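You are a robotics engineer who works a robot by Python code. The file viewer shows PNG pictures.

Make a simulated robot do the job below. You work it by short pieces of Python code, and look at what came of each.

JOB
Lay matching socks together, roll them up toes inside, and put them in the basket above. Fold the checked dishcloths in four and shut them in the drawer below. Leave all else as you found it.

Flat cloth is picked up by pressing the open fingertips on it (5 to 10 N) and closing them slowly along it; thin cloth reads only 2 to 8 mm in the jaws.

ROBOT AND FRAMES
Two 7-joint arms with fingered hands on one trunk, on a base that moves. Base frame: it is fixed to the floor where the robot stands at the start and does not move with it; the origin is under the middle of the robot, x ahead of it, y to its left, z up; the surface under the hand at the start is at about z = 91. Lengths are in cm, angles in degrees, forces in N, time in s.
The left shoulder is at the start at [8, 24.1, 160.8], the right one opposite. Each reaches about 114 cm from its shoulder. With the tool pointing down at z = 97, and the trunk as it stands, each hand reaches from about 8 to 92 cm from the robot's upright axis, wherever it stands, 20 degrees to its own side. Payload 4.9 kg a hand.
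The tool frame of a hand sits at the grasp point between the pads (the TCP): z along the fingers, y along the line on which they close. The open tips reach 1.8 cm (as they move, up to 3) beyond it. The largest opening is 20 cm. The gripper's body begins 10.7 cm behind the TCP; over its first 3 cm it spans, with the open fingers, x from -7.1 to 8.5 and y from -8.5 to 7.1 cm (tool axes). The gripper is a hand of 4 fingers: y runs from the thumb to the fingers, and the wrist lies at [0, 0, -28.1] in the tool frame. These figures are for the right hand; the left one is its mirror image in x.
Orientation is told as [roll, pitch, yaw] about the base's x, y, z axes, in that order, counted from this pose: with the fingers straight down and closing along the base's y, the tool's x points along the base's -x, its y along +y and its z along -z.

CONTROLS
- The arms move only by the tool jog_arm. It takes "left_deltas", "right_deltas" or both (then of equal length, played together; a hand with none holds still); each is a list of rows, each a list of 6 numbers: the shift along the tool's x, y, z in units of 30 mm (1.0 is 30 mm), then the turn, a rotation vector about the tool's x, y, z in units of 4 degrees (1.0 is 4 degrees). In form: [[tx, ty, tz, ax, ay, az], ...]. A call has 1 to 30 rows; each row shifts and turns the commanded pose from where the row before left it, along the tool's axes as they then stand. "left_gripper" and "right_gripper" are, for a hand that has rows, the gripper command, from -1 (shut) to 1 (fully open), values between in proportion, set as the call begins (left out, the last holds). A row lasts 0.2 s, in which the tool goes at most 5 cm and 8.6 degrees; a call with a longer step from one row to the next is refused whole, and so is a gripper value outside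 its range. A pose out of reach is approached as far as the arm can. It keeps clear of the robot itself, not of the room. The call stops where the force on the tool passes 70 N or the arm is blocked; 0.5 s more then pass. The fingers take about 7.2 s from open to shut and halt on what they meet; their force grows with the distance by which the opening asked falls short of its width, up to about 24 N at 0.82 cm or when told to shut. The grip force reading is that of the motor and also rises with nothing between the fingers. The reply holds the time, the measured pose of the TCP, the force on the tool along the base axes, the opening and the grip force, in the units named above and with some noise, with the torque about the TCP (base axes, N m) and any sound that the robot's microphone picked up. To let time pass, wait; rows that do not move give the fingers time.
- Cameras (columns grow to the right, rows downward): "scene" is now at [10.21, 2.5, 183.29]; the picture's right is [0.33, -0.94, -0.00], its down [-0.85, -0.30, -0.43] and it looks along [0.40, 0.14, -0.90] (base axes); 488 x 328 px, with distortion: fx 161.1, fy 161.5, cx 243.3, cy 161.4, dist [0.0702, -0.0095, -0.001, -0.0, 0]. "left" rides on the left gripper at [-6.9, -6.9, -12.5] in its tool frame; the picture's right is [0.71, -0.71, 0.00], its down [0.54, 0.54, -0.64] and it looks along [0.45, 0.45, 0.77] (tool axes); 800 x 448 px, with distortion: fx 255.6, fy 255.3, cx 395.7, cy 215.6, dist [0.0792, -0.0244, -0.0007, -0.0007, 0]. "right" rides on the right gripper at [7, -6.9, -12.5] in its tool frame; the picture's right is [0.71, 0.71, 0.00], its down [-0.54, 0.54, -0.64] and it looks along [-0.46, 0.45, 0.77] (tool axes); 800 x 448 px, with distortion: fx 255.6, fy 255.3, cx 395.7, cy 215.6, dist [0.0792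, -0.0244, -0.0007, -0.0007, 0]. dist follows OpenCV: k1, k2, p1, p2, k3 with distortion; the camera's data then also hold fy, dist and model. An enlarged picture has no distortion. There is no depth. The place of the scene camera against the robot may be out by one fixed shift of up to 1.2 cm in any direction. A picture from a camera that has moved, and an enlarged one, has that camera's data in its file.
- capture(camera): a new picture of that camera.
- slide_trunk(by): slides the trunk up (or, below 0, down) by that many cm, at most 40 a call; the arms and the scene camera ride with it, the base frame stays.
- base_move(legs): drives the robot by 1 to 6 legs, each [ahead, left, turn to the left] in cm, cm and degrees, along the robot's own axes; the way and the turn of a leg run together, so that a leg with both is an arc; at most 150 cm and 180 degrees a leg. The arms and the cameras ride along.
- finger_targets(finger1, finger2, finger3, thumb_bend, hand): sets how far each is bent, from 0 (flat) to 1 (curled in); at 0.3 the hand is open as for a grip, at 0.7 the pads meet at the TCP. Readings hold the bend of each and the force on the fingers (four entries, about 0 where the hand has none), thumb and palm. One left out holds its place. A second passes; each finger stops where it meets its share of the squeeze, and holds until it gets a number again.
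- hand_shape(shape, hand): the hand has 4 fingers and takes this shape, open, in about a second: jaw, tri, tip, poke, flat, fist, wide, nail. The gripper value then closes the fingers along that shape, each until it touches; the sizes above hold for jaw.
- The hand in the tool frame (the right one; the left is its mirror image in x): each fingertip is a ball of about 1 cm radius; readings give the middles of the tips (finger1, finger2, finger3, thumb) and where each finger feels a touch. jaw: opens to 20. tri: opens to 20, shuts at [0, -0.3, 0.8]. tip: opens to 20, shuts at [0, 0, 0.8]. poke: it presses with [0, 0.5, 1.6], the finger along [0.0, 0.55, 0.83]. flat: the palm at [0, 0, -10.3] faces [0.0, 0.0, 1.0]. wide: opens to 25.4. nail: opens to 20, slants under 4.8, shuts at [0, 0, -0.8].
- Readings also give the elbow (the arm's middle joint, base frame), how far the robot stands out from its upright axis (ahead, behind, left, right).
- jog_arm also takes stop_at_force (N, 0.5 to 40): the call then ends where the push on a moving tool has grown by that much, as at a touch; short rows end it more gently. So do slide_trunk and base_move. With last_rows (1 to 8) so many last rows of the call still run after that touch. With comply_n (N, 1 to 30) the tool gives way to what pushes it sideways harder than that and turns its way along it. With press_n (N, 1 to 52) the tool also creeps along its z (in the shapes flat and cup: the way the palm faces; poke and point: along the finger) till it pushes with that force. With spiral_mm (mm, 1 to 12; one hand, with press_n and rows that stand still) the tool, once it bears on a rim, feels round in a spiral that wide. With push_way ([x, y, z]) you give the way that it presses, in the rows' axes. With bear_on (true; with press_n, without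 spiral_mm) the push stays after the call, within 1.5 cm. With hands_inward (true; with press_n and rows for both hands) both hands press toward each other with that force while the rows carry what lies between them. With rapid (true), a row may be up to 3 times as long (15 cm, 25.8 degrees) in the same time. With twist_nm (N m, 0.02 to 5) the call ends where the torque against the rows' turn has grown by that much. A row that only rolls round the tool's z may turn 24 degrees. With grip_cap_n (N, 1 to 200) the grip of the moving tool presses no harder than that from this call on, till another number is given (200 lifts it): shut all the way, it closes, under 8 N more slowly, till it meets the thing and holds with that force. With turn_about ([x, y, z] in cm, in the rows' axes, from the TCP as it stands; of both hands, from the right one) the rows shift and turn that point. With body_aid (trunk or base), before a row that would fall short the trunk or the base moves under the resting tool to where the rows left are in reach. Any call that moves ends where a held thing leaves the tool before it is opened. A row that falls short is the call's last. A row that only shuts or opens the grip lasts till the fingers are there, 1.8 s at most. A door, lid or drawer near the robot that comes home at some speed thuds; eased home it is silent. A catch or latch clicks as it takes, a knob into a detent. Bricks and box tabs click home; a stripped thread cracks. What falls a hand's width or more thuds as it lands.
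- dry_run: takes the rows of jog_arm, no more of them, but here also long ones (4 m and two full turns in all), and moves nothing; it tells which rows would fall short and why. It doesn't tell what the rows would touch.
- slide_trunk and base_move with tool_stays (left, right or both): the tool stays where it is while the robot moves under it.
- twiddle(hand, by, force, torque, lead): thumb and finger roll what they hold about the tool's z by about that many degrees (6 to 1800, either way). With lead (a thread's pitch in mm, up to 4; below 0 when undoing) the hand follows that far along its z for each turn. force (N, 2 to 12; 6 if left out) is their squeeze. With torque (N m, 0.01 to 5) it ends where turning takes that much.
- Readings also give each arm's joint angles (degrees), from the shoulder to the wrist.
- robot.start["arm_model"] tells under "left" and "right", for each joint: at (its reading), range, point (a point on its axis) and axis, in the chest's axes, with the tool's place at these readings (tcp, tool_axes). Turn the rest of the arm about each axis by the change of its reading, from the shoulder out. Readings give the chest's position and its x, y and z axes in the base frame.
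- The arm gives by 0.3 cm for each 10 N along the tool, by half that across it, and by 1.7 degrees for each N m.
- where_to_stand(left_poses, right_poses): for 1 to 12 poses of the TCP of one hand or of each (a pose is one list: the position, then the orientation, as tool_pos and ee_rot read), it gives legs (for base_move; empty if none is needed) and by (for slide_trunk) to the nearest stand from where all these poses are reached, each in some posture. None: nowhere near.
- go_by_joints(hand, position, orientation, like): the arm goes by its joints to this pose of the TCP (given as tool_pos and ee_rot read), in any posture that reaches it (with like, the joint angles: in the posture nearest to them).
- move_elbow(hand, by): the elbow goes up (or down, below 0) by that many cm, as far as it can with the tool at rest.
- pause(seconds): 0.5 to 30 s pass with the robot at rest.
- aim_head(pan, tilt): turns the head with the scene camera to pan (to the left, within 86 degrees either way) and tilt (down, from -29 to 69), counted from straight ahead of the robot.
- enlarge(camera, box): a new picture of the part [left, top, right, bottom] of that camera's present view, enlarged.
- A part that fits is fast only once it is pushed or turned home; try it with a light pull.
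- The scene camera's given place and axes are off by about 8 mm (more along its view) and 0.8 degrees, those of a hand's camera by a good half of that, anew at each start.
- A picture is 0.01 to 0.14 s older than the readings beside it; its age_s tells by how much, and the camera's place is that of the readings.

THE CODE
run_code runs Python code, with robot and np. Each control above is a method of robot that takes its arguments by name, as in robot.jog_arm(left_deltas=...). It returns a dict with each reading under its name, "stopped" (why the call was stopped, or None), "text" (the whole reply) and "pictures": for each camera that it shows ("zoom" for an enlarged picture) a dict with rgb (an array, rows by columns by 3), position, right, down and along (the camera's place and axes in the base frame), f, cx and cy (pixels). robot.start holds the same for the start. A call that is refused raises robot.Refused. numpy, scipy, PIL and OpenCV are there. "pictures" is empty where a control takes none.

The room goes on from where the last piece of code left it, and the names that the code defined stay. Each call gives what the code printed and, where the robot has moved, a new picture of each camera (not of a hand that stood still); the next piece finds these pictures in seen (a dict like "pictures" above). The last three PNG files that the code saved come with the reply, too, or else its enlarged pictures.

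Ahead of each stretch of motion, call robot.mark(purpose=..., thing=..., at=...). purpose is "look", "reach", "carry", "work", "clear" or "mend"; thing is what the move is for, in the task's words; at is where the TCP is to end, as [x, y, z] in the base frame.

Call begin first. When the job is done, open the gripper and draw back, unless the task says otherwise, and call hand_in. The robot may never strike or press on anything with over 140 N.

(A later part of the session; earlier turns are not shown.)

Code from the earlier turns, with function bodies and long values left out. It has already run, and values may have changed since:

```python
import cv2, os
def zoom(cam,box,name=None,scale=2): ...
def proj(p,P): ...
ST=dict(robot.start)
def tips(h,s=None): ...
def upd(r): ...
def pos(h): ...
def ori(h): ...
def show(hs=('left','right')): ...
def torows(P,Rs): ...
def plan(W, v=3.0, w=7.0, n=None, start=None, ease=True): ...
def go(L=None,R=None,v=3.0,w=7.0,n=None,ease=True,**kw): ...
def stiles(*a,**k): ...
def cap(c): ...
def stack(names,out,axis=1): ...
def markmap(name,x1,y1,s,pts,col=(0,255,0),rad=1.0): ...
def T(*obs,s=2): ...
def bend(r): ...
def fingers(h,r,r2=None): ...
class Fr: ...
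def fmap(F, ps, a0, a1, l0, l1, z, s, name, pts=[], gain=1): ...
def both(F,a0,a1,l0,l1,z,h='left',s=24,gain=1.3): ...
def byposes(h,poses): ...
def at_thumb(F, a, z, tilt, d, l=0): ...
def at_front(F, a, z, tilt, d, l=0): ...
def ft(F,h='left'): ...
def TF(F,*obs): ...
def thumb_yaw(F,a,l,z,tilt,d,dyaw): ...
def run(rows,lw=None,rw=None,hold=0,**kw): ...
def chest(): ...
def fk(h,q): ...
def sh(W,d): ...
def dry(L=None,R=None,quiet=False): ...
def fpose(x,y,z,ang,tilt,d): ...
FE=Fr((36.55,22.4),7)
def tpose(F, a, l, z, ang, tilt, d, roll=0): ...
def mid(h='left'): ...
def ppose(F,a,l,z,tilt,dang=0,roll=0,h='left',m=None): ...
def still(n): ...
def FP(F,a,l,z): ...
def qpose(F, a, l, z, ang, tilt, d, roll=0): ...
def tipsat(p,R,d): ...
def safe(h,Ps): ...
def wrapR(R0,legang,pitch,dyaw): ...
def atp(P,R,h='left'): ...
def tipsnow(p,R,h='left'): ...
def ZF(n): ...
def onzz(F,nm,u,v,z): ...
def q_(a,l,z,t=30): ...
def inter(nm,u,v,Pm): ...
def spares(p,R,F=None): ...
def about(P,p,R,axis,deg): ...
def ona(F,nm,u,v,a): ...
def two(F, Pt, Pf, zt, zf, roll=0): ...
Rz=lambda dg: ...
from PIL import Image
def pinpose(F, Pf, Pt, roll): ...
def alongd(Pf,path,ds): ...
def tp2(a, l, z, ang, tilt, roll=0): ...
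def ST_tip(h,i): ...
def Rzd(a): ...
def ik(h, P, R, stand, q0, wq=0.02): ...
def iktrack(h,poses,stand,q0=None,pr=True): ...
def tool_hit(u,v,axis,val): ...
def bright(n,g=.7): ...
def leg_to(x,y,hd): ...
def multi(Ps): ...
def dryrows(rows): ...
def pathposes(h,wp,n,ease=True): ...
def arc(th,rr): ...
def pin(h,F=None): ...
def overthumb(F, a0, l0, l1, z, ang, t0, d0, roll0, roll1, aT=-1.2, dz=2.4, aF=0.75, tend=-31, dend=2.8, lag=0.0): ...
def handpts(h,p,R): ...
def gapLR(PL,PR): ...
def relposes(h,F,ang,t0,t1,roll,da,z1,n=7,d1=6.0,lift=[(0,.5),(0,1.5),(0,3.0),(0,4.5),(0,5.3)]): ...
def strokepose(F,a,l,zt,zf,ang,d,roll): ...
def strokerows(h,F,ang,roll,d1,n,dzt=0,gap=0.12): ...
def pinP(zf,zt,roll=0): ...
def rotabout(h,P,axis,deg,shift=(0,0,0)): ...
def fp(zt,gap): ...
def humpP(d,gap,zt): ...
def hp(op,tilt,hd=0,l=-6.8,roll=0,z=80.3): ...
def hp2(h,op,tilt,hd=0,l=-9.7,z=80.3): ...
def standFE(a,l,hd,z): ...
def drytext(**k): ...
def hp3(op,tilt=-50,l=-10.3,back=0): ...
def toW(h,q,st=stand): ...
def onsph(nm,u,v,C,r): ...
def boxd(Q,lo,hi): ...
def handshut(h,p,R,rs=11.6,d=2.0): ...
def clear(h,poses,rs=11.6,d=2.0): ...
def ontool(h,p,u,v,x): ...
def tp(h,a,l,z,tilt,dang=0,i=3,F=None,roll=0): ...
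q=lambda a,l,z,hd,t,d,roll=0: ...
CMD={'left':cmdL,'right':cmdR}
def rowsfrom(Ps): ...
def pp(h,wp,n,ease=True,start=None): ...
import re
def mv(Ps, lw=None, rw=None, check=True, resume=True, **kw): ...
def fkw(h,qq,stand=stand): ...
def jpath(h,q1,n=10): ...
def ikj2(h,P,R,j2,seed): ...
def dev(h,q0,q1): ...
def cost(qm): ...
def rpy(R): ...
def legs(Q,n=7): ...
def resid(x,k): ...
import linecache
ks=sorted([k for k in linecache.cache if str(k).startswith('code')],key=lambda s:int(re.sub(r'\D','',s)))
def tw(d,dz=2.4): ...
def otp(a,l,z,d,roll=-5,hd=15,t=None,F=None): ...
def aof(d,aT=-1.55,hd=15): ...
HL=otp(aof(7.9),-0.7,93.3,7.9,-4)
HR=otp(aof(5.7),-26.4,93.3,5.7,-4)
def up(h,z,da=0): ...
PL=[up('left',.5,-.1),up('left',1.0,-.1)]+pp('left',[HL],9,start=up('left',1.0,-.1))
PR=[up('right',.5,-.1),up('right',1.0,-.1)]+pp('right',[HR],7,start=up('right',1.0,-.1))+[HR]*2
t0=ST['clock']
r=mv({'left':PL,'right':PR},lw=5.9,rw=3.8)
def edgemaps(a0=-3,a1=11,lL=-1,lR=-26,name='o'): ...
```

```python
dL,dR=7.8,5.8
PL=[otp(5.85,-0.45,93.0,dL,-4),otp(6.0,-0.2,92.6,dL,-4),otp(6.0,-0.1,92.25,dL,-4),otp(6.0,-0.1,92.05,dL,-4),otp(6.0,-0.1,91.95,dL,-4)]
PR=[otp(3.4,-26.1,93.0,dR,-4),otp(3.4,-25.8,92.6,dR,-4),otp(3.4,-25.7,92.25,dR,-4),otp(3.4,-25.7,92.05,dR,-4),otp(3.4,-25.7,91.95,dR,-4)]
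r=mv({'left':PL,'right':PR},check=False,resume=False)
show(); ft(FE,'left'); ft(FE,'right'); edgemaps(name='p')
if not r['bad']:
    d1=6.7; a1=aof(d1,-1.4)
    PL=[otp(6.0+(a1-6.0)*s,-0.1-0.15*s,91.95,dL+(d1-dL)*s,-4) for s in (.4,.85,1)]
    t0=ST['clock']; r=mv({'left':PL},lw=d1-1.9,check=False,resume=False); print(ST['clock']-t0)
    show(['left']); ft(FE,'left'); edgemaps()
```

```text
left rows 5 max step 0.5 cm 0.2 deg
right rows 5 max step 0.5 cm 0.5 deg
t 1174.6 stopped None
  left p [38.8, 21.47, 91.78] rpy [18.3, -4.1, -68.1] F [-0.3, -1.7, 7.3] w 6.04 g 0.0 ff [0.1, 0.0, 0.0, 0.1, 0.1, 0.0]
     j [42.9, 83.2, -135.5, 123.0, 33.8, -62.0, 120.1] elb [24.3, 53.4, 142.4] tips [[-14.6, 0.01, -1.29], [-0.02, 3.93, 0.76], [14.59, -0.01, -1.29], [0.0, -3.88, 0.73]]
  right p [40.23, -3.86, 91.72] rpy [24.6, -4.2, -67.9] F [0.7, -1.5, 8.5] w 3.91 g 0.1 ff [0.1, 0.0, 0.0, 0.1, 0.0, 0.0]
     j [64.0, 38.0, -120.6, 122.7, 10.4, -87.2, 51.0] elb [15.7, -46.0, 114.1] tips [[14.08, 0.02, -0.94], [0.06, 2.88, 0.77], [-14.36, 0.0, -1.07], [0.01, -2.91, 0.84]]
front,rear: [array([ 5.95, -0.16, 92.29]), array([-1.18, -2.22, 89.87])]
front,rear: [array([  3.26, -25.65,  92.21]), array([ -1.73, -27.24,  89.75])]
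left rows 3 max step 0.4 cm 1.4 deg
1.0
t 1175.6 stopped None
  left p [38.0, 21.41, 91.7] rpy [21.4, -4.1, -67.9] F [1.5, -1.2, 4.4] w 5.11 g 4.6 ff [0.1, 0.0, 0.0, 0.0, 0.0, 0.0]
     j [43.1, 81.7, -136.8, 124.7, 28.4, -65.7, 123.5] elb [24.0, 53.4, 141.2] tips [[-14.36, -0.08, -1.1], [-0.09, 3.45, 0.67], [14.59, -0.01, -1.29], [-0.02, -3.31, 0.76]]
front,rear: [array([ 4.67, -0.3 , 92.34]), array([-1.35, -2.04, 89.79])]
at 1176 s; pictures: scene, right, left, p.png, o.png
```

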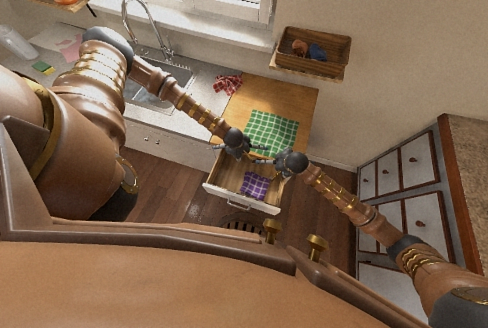

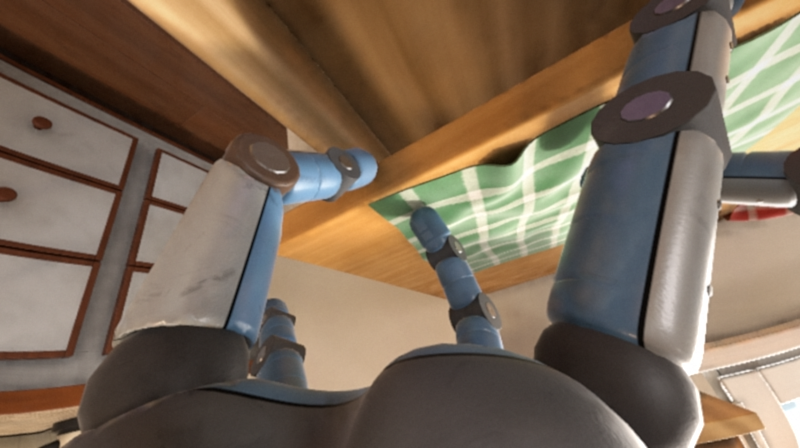

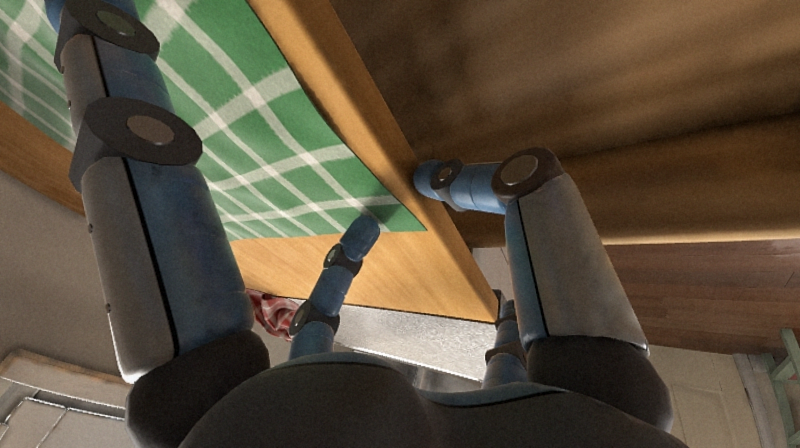

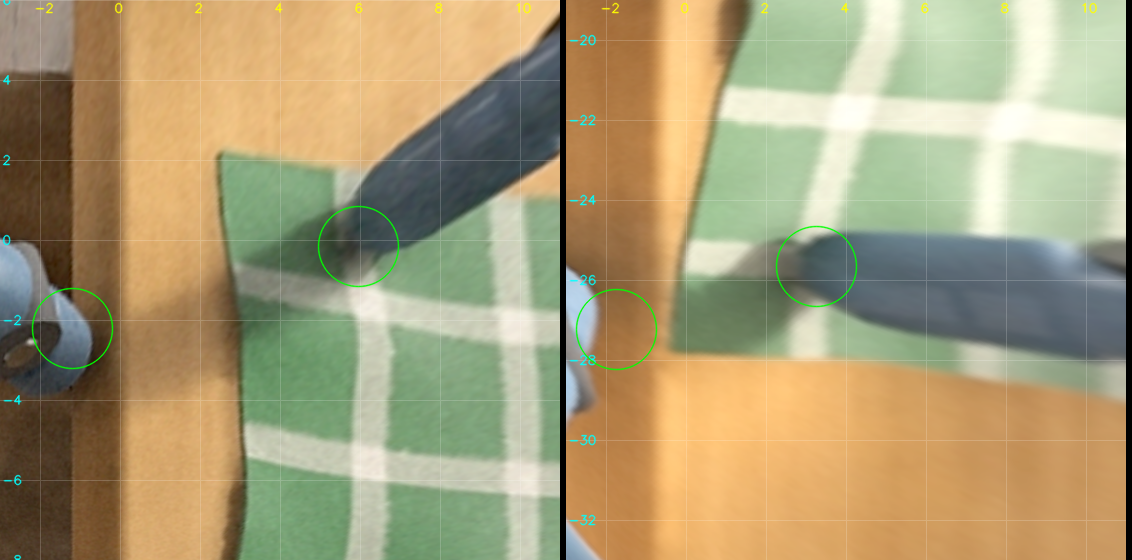

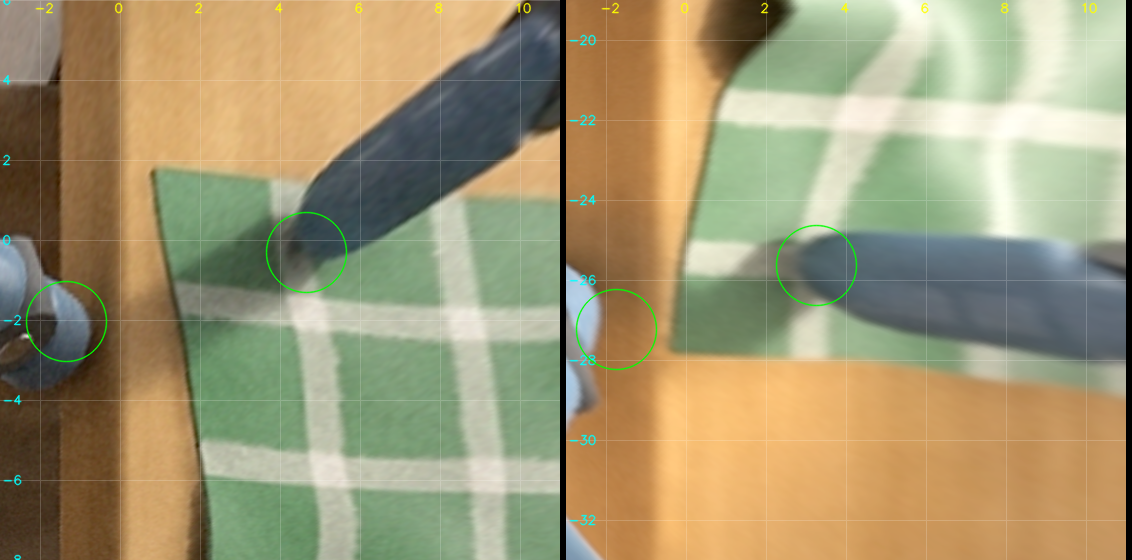

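```python
S={'left':dict(a=a1,l=-0.25,d=d1,r=-4),'right':dict(a=3.4,l=-25.7,d=dR,r=-4)}
def step(tg,z=91.95,prof=(.4,.85,1),hd=15,F=None,**kw):
    Ps={}; ws={}
    for h,(a,l,d,ro) in tg.items():
        s0=S[h]
        Ps[h]=[otp(s0['a']+(a-s0['a'])*s,s0['l']+(l-s0['l'])*s,z,s0['d']+(d-s0['d'])*s,s0['r']+(ro-s0['r'])*s,hd,F=F) for s in prof]
        ws[h]=d-1.9 if abs(d-s0['d'])>.2 else None; S[h]=dict(a=a,l=l,d=d,r=ro)
    r=mv(Ps,lw=ws.get('left'),rw=ws.get('right'),check=False,**kw)
    for h in tg: print(h,ST[h+'_wrist_force'],'g',ST[h+'_grip_force'],ST[h+'_fingertips'][1][1],ST[h+'_fingertips'][3][1],ST[h+'_finger forces'],end=' '); ft(F or FE,h)
    return r
r=step({'left':(aof(5.7,-1.35),0.2,5.7,-4.5)})
if not r['bad']: r=step({'left':(aof(4.6,-1.35),0.35,4.6,-5.5),'right':(aof(4.6,-1.55),-25.9,4.6,-5.5)})
edgemaps(-4,10)
zoom('left',[310,100,530,280],'b',1); zoom('right',[290,100,510,280],'c',1)
```

```text
left rows 3 max step 0.3 cm 1.8 deg
left [-5.7, -3.1, 9.4] g 4.9 1.39 -2.0 [0.1, 0.0, 0.0, 0.0, 2.6, 0.0] front,rear: [array([ 1.84, -0.47, 92.32]), array([-0.92, -1.25, 90.44])]
left rows 3 max step 0.3 cm 3.1 deg
right rows 3 max step 0.3 cm 3.4 deg
left [-2.0, -2.5, 5.0] g 0.0 2.57 -2.42 [0.0, 0.0, 0.0, 0.1, 0.1, 0.1] front,rear: [array([ 2.64,  0.36, 92.17]), array([-1.5 , -0.92, 89.68])]
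right [1.1, -1.3, 2.6] g 4.7 2.13 -2.12 [0.0, 2.8, 0.0, 0.0, 0.1, 0.1] front,rear: [array([  1.97, -25.99,  92.11]), array([ -1.47, -27.09,  89.88])]
at 1178 s; pictures: scene, right, left, o.png, b.png, c.png
```

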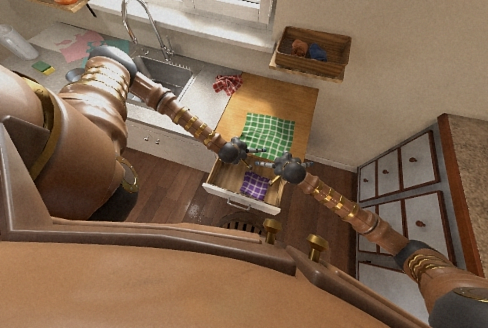

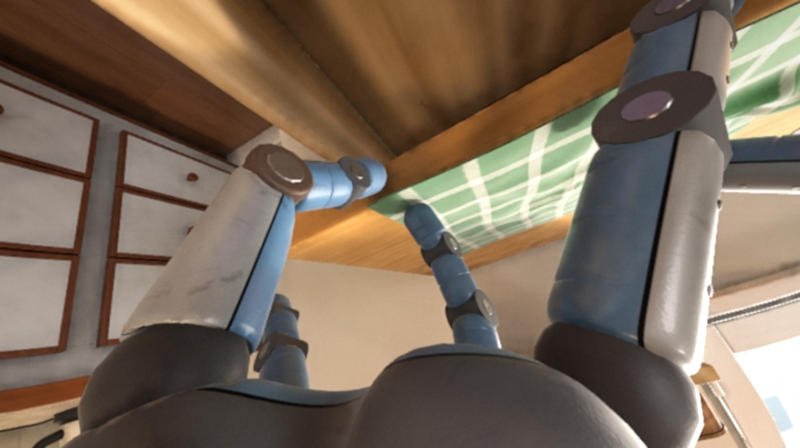

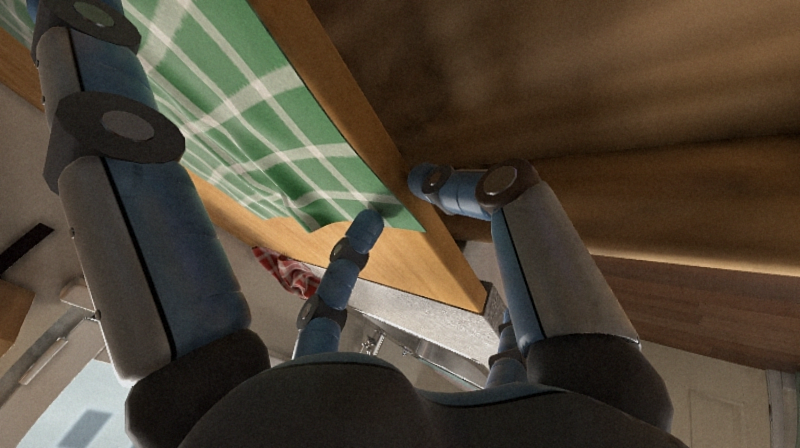

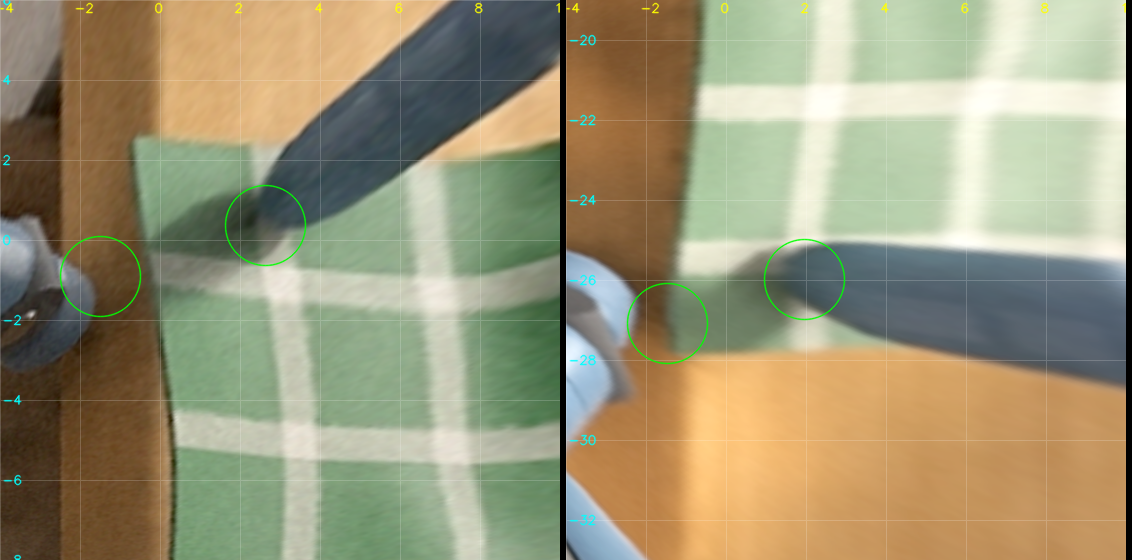

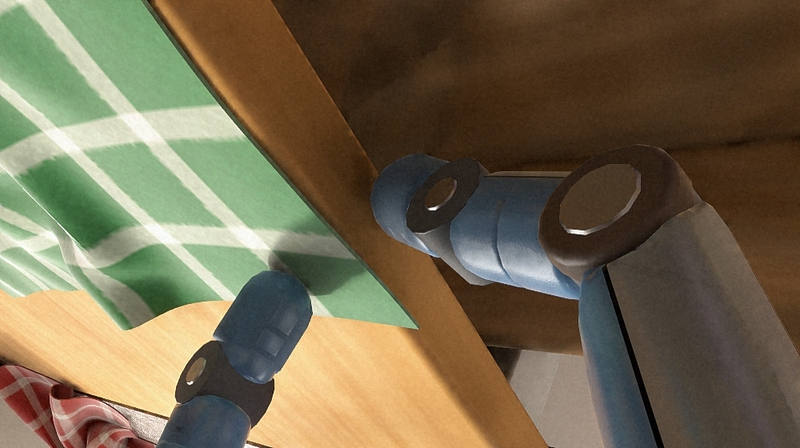

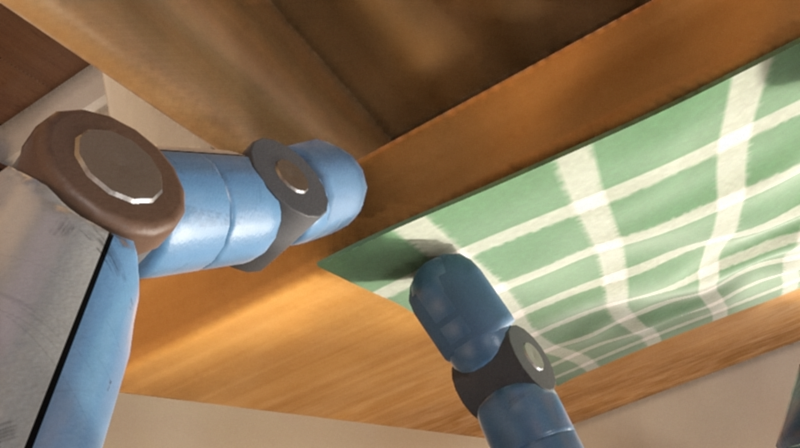

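```python
PL=[otp(a,l,z,d,ro,t=t) for a,l,z,d,ro,t in [(2.1,.35,91.95,4.6,-5.8,-32),(1.55,.3,91.95,4.05,-6.2,-35),(1.0,.25,91.95,3.5,-6.6,-38),(.6,.2,91.95,2.95,-7,-40),(.45,.2,92.0,2.4,-7,-40),(.4,.2,92.1,2.2,-7,-38),(.3,.2,92.2,2.2,-7,-35),(.25,.2,92.3,2.2,-7,-32),(.25,.2,92.35,2.2,-7,-31)]]
PR=[otp(a,l,z,d,ro,t=t) for a,l,z,d,ro,t in [(1.75,-25.9,91.95,4.1,-5.8,-33),(1.2,-25.85,91.95,3.55,-6.2,-36),(.7,-25.8,91.95,3.0,-6.6,-39),(.4,-25.8,91.95,2.45,-7,-40),(.25,-25.8,92.0,2.2,-7,-40),(.2,-25.8,92.1,2.2,-7,-38),(.15,-25.8,92.2,2.2,-7,-35),(.1,-25.8,92.3,2.2,-7,-32),(.1,-25.8,92.35,2.2,-7,-31)]]
robot.mark(purpose='reach',thing='green checked dishcloth: pinch both near corners',at=[float(x) for x in PR[-1][0]])
r=mv({'left':PL+[PL[-1]]*3,'right':PR+[PR[-1]]*3},lw=0,rw=0,grip_cap_n=20,check=False,resume=False)
show(); ft(FE,'left'); ft(FE,'right')
zoom('left',[310,100,530,280],'b',1); zoom('right',[290,100,510,280],'c',1)
```

```text
left rows 12 max step 0.3 cm 3.0 deg
right rows 12 max step 0.3 cm 3.0 deg
t 1180.9 stopped None
  left p [35.45, 22.09, 92.49] rpy [31.2, -7.0, -68.1] F [-1.0, -1.6, 0.9] w 0.49 g 9.3 ff [0.0, 0.0, 0.0, 0.0, 0.1, 0.0]
     j [46.9, 77.8, -142.4, 130.6, 10.1, -75.4, 130.8] elb [21.1, 54.8, 137.8] tips [[-11.92, 0.02, 0.51], [0.01, 1.52, 0.54], [11.92, -0.08, 0.48], [-0.03, -0.22, 0.72]]
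  right p [38.47, -3.72, 92.51] rpy [31.0, -7.0, -67.8] F [1.8, -2.1, 0.4] w 0.63 g 16.5 ff [0.0, 0.1, 0.0, 0.0, 0.1, 0.0]
     j [66.5, 38.9, -128.4, 126.3, 0.1, -86.7, 54.9] elb [14.6, -47.0, 114.1] tips [[13.45, -0.04, -0.28], [-0.06, 1.59, 0.53], [-13.31, 0.05, -0.31], [-0.06, -0.09, 0.6]]
front,rear: [array([ 0.38,  0.28, 92.81]), array([-0.92, -0.24, 91.77])]
front,rear: [array([  0.31, -25.74,  92.88]), array([ -1.02, -26.22,  91.96])]
at 1181 s; pictures: scene, right, left, b.png, c.png
```

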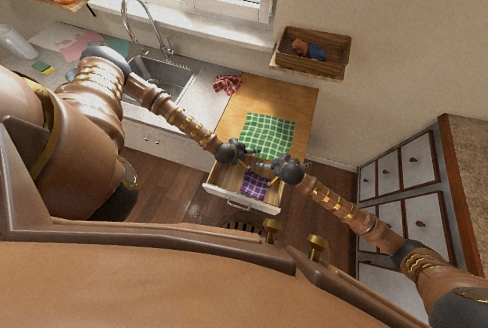

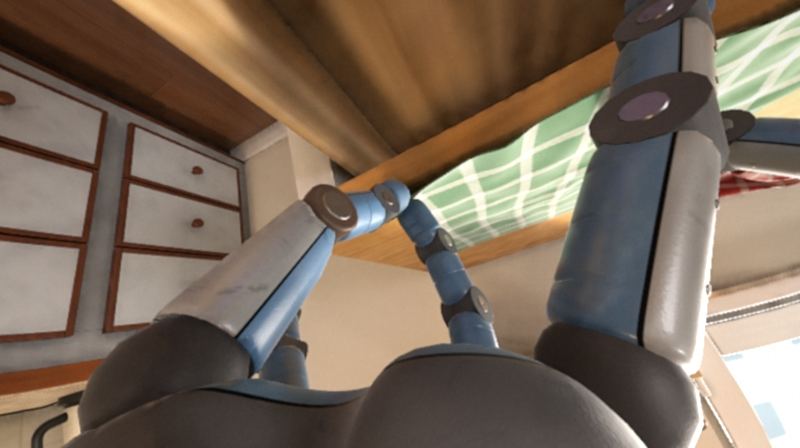

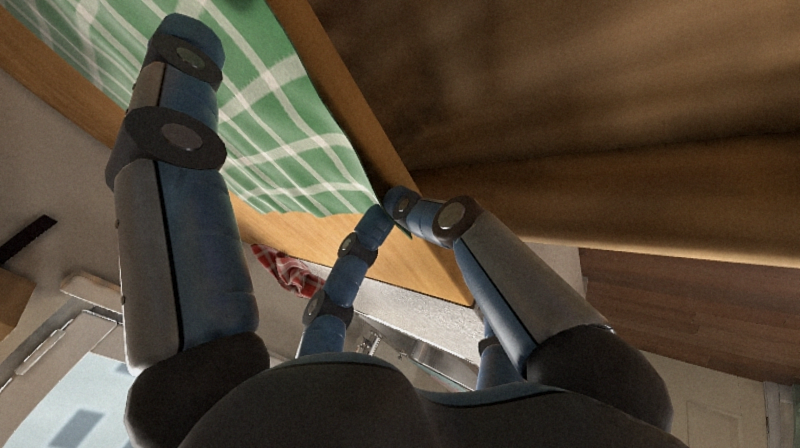

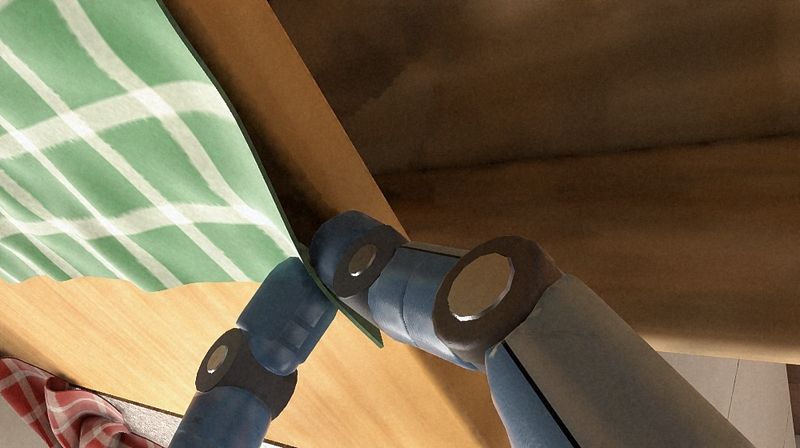

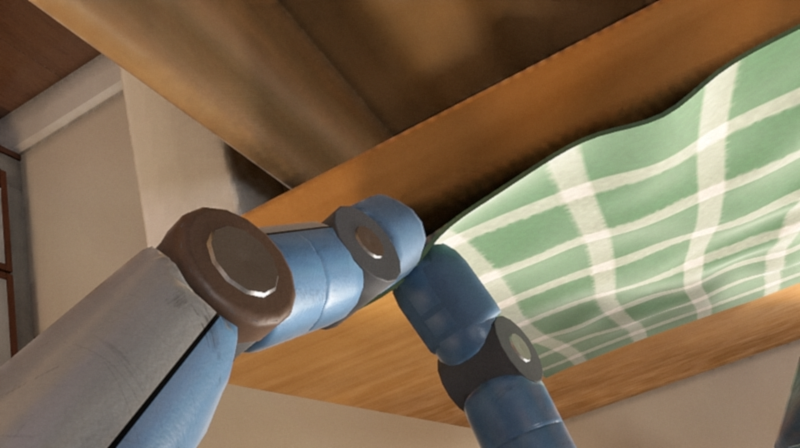

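```python
pl=zoom('left',[355,170,445,250],'b',2); bright('b',.55); pr=zoom('right',[365,165,455,245],'c',2); bright('c',.55)
for h,p,nm in (('left',pl,'b'),('right',pr,'c')):
    p=ZF(nm); im=np.array(Image.open(nm+'.png')); m=mid(h); print(h,m)
    for x in (-2,-1,0,1,2):
        for z in (0,-1,-2):
            uv=proj(p,(pos(h)+ori(h)@(m+[x,0,z]))[None,None])[0,0]*2
            cv2.circle(im,(int(uv[0]),int(uv[1])),4,(255,0,0) if z==0 else (255,255,0),-1); cv2.putText(im,f'{x},{z}',(int(uv[0])+4,int(uv[1])),0,.5,(255,255,255),1)
    Image.fromarray(im).save(nm+'.png')
```

```text
left [-0.01  0.65  0.63]
right [-0.06  0.75  0.56]
at 1181 s; pictures: b.png, c.png
```

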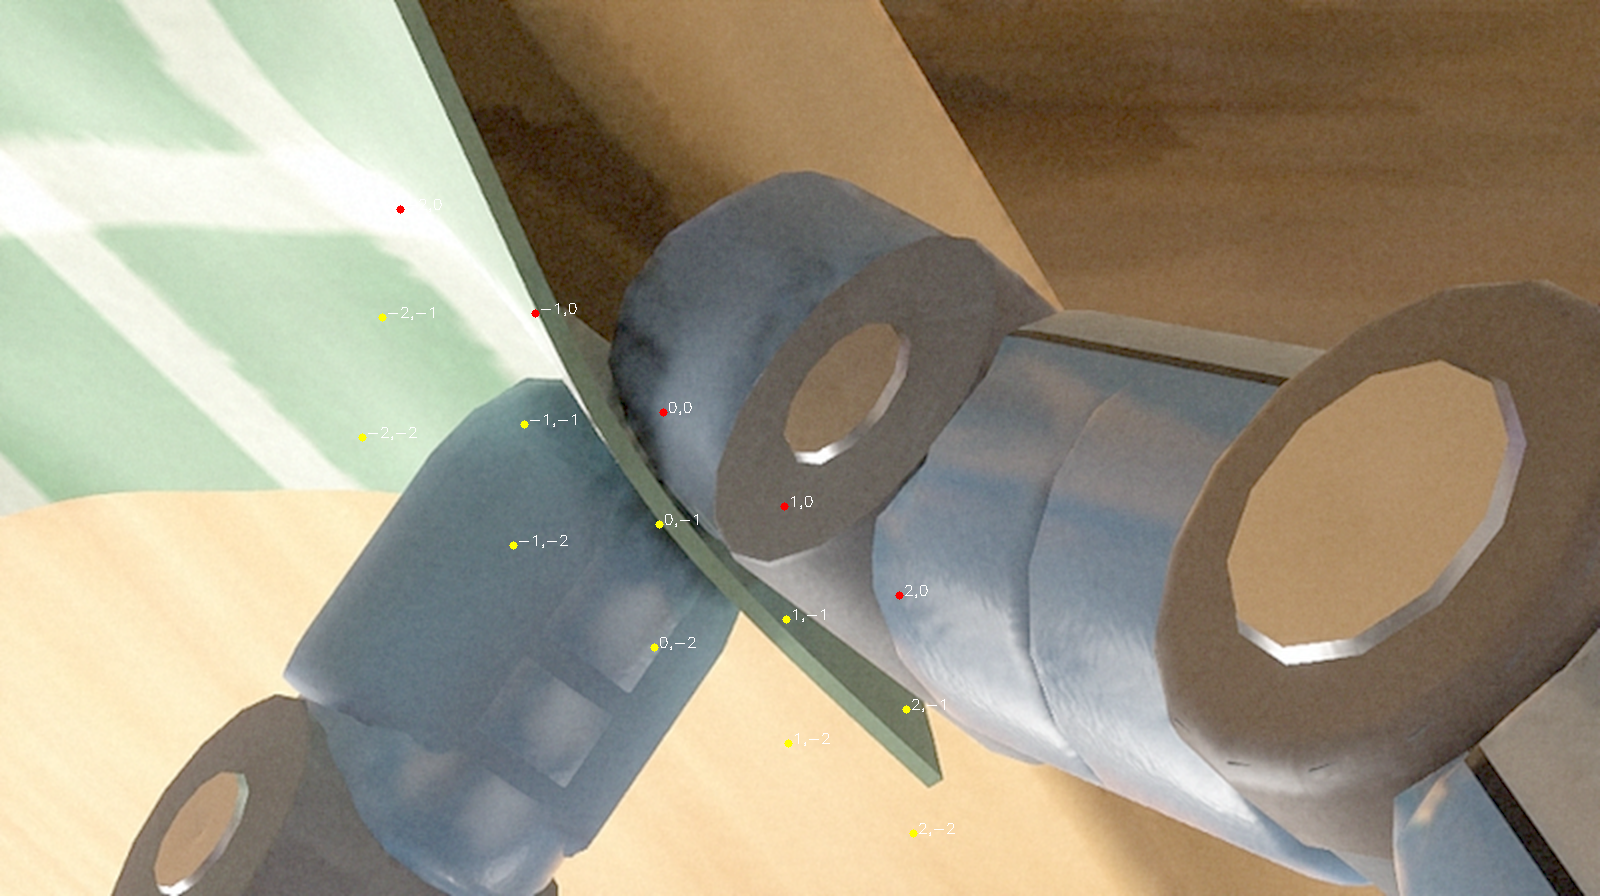

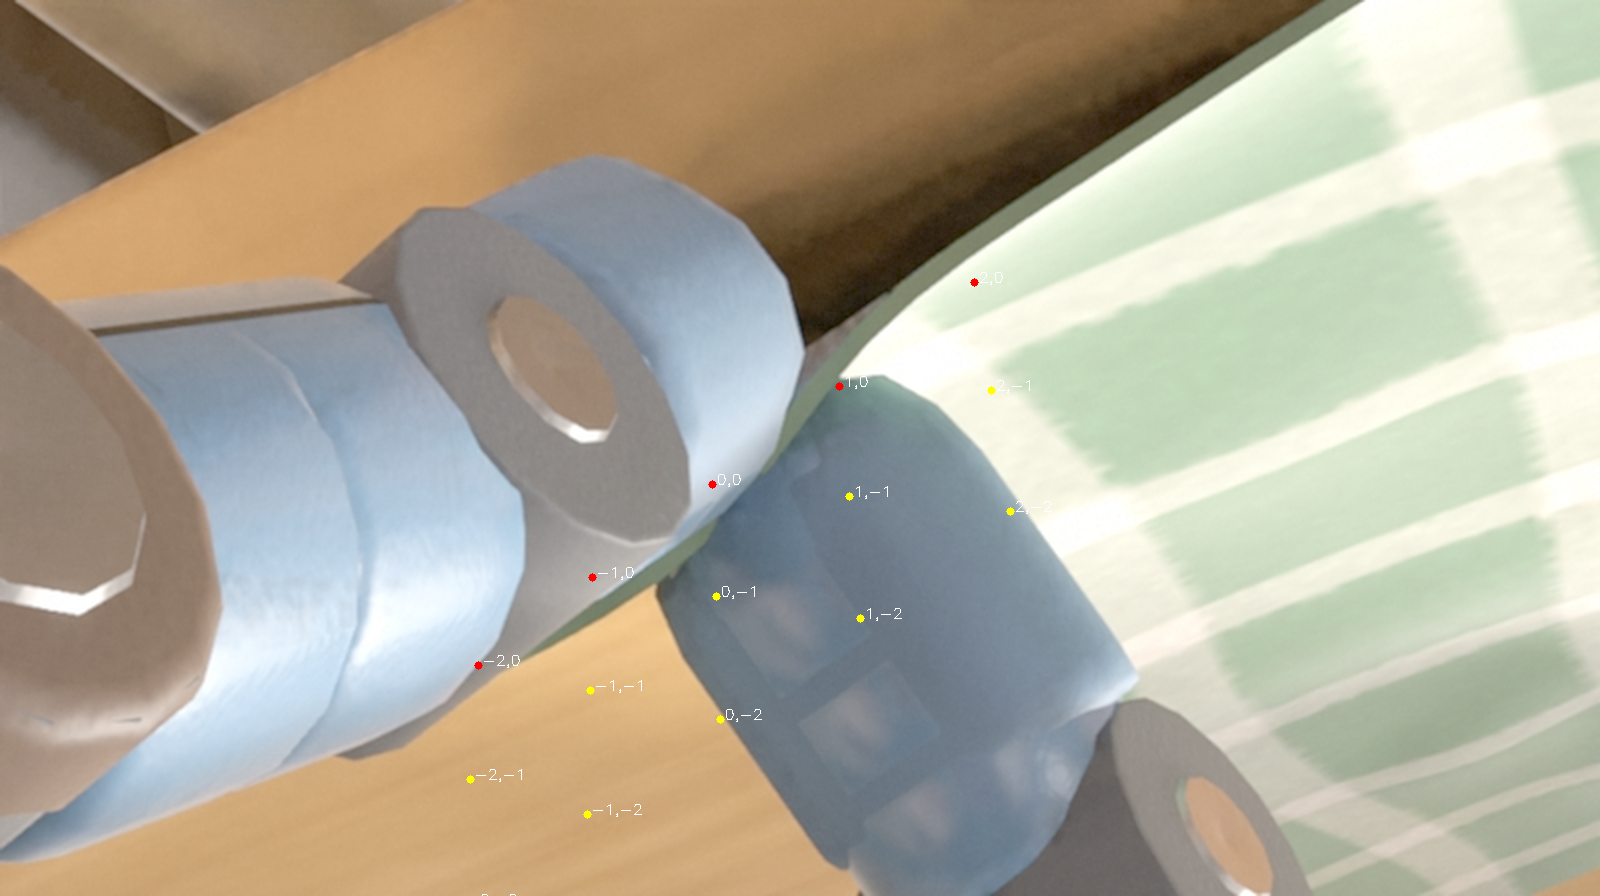

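```python
print(pin('left'),pin('right'))
mL,mR=mid('left').copy(),mid('right').copy()
lL,lR=0.05,-26.0
def two(a,z,t,ro=0,dl=0,da=0,hd=15):
    return ppose(FE,a+da,lL+dl,z,t,hd,ro,'left',mL),ppose(FE,a-da,lR+dl,z,t,hd,ro,'right',mR)
W=[two(-0.8,94.5,-30,-6),two(-1.0,99,-22,-3),two(0.5,103.5,-10,0),two(2.5,105.2,-2,0)]
PL=pp('left',[w[0] for w in W],14); PR=pp('right',[w[1] for w in W],14)
print(gapLR(PL,PR))
robot.mark(purpose='work',thing='fold the green checked dishcloth in half',at=[float(x) for x in two(19.5,93.6,25)[1][0]])
r=mv({'left':PL,'right':PR},resume=False)
show(); print(pin('left'),pin('right'))
both(FE,-4,36,-34,8,91.3,'left',14,1.3)
zoom('left',[310,100,530,280],'b',1); zoom('right',[290,100,510,280],'c',1)
```

```text
[-0.27  0.02 92.29] [ -0.36 -25.98  92.42]
[4.9, 4.8, 4.6, 4.5, 4.4, 4.3, 4.2, 4.2, 4.2, 4.1, 4.2, 4.3, 4.3, 4.3]
left rows 14 max step 1.4 cm 3.3 deg
right rows 14 max step 1.4 cm 3.2 deg
every row is in reach
t 1184.2 stopped None
  left p [38.28, 22.44, 105.86] rpy [2.3, 0.0, -67.9] F [-1.3, -1.9, 0.7] w 0.11 g 9.0 ff [0.0, 0.1, 0.1, 0.0, 0.0, 0.0]
     j [45.3, 100.1, -121.5, 126.4, 76.0, -59.1, 98.5] elb [23.6, 54.6, 156.2] tips [[-11.56, -0.06, 0.69], [-0.02, 1.63, 0.8], [11.62, 0.02, 0.66], [-0.06, 0.09, 0.83]]
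  right p [41.4, -3.37, 105.81] rpy [1.9, 0.2, -68.2] F [-0.8, 0.3, 0.0] w 0.59 g 20.0 ff [0.0, 0.1, 0.0, 0.0, 0.0, 0.1]
     j [40.6, 44.9, -84.7, 121.2, 49.0, -113.6, 53.2] elb [27.4, -40.5, 119.0] tips [[12.93, 0.0, -0.01], [-0.14, 1.61, 0.45], [-12.2, 0.06, 0.39], [0.0, -0.02, 0.6]]
[  2.59   0.02 105.08] [  2.48 -26.03 105.31]
at 1185 s; pictures: scene, right, left, o.png, b.png, c.png
```

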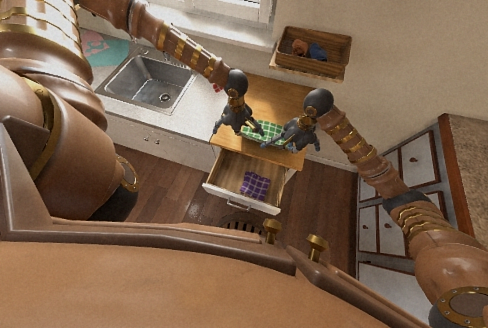

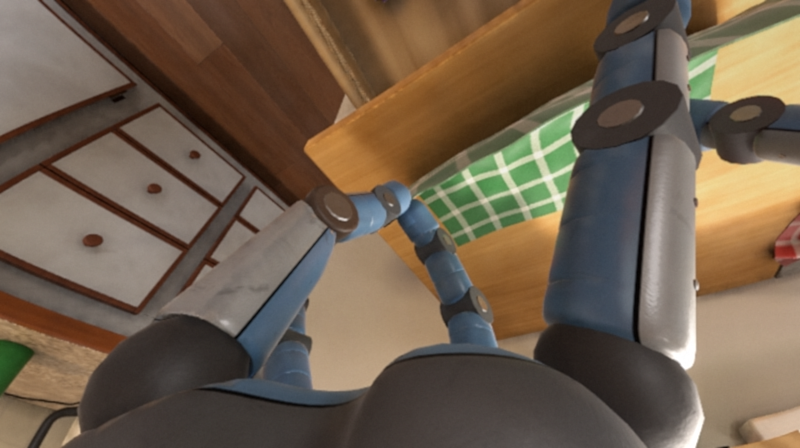

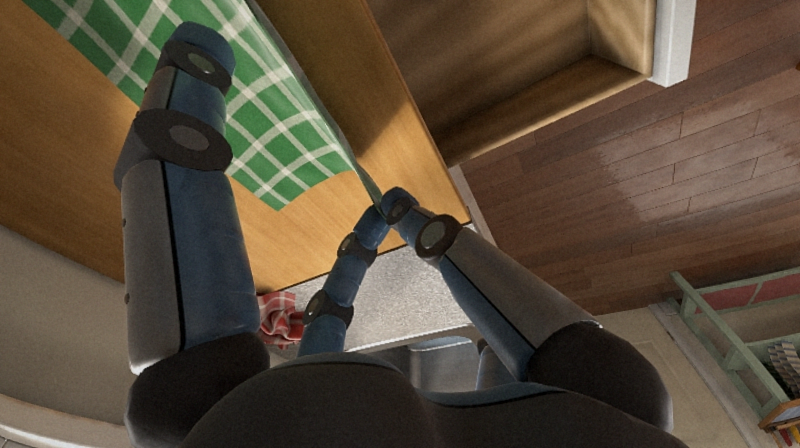

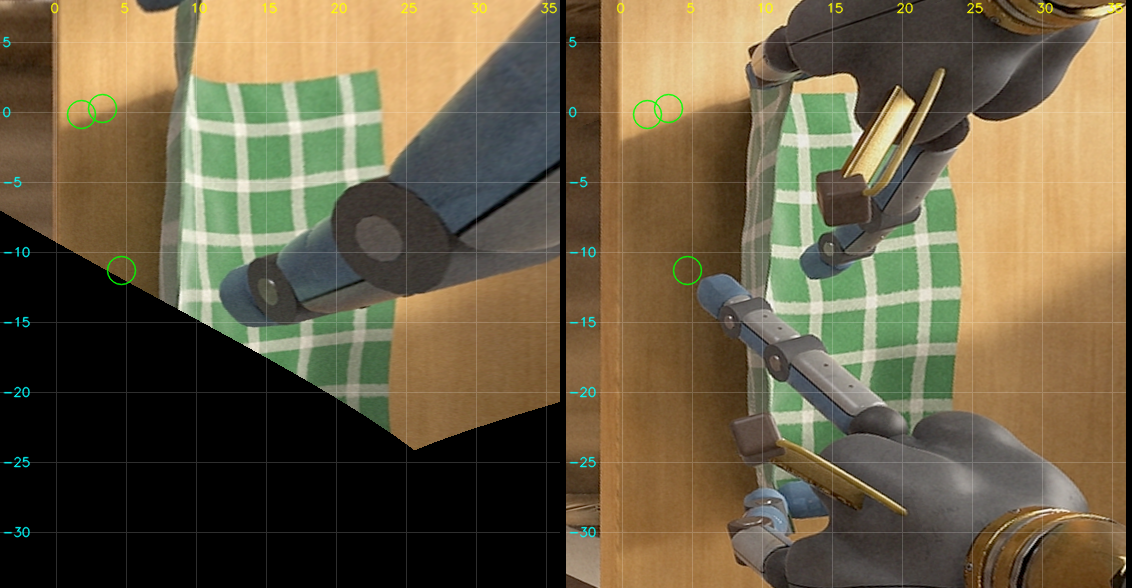

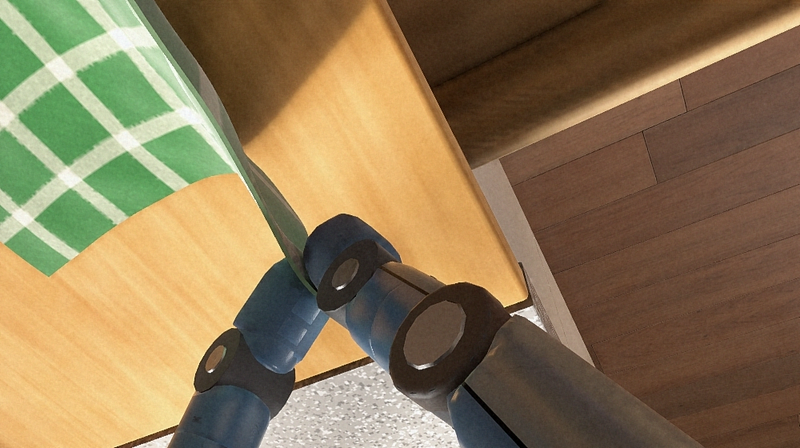

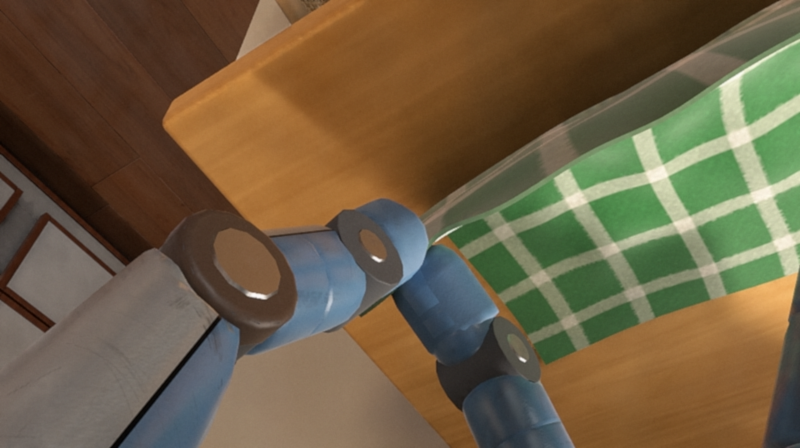

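```python
fmap(FE,cap('left'),6,30,-12,8,91.3,26,'o1',[],1.3); fmap(FE,cap('right'),6,30,-34,-14,91.3,26,'o2',[],1.3); stack(['o1','o2'],'o')
```

```text
at 1185 s; pictures: o.png
```

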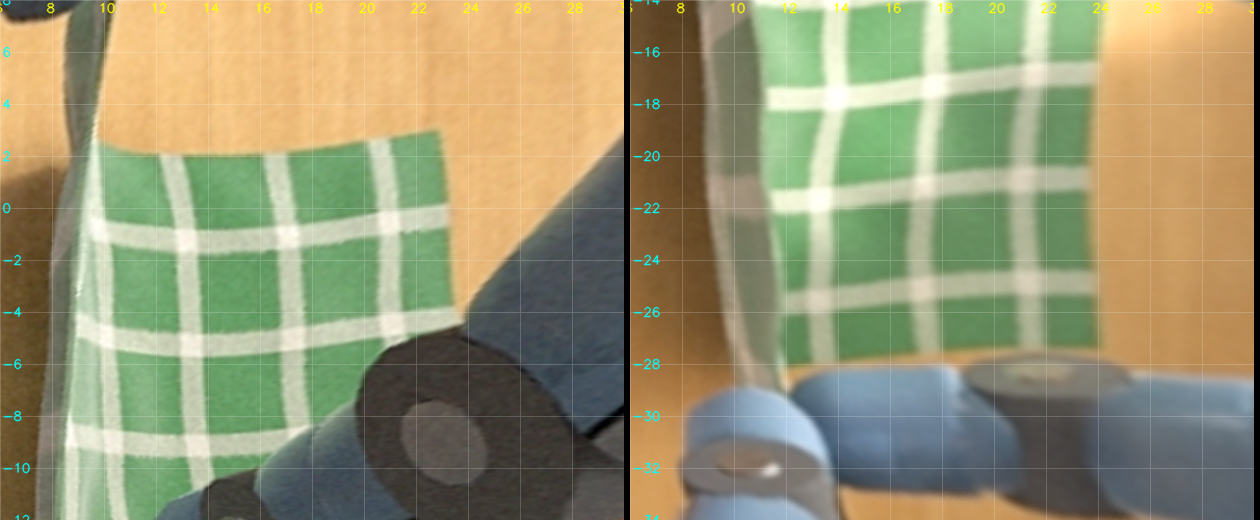

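```python
mL,mR=mid('left').copy(),mid('right').copy()
W=[two(8.5,105.2,12,0,.2,-.15),two(15,101.8,21,0,.45,-.3),two(20.3,97.2,21,0,.65,-.45),two(21.9,93.5,21,0,.7,-.5)]
PL=pp('left',[w[0] for w in W],20); PR=pp('right',[w[1] for w in W],20)
print(gapLR(PL,PR)); print('wrists',[FE.of(P[-1][0]+P[-1][1]@np.array([0,0,-28.1])) for P in (PL,PR)])
r=mv({'left':PL,'right':PR},resume=False)
show(); print(pin('left'),pin('right'))
both(FE,-2,32,-34,8,91.6,'right',14,1.3)
zoom('left',[290,80,560,290],'b',1); zoom('right',[270,80,540,290],'c',1)
```

```text
[4.3, 4.2, 4.2, 4.0, 3.9, 3.7, 3.6, 3.5, 3.4, 3.4, 3.2, 3.2, 3.1, 3.1, 3.0, 2.9, 2.9, 2.9, 2.8, 2.8]
wrists [array([ 30.62,   3.26, 120.8 ]), array([ 31.57, -22.77, 120.51])]
left rows 20 max step 1.6 cm 3.5 deg
right rows 20 max step 1.6 cm 3.5 deg
every row is in reach
t 1189.9 stopped None
  left p [57.16, 25.56, 94.69] rpy [-20.7, -0.1, -68.1] F [-0.9, -1.8, 1.8] w 0.13 g 9.3 ff [0.1, 0.0, 0.1, 0.0, 0.1, 0.0]
     j [27.5, 79.6, -116.5, 61.2, 109.7, -75.6, 44.8] elb [31.7, 43.1, 140.7] tips [[-11.56, -0.06, 0.69], [-0.09, 1.65, 0.68], [11.62, 0.02, 0.66], [-0.06, 0.09, 0.83]]
  right p [61.27, -0.17, 94.31] rpy [-21.1, 0.0, -68.1] F [-1.0, -0.1, 1.3] w 0.57 g 19.6 ff [0.0, 0.0, 0.0, 0.0, 0.0, 0.0]
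     j [7.5, 66.0, -87.0, 45.7, 78.9, -94.5, 23.9] elb [39.8, -22.7, 132.6] tips [[12.93, 0.0, -0.01], [-0.06, 1.55, 0.63], [-12.2, 0.06, 0.39], [0.0, -0.02, 0.6]]
[21.39  0.69 93.68] [ 22.27 -25.32  93.46]
at 1191 s; pictures: scene, right, left, o.png, b.png, c.png
```

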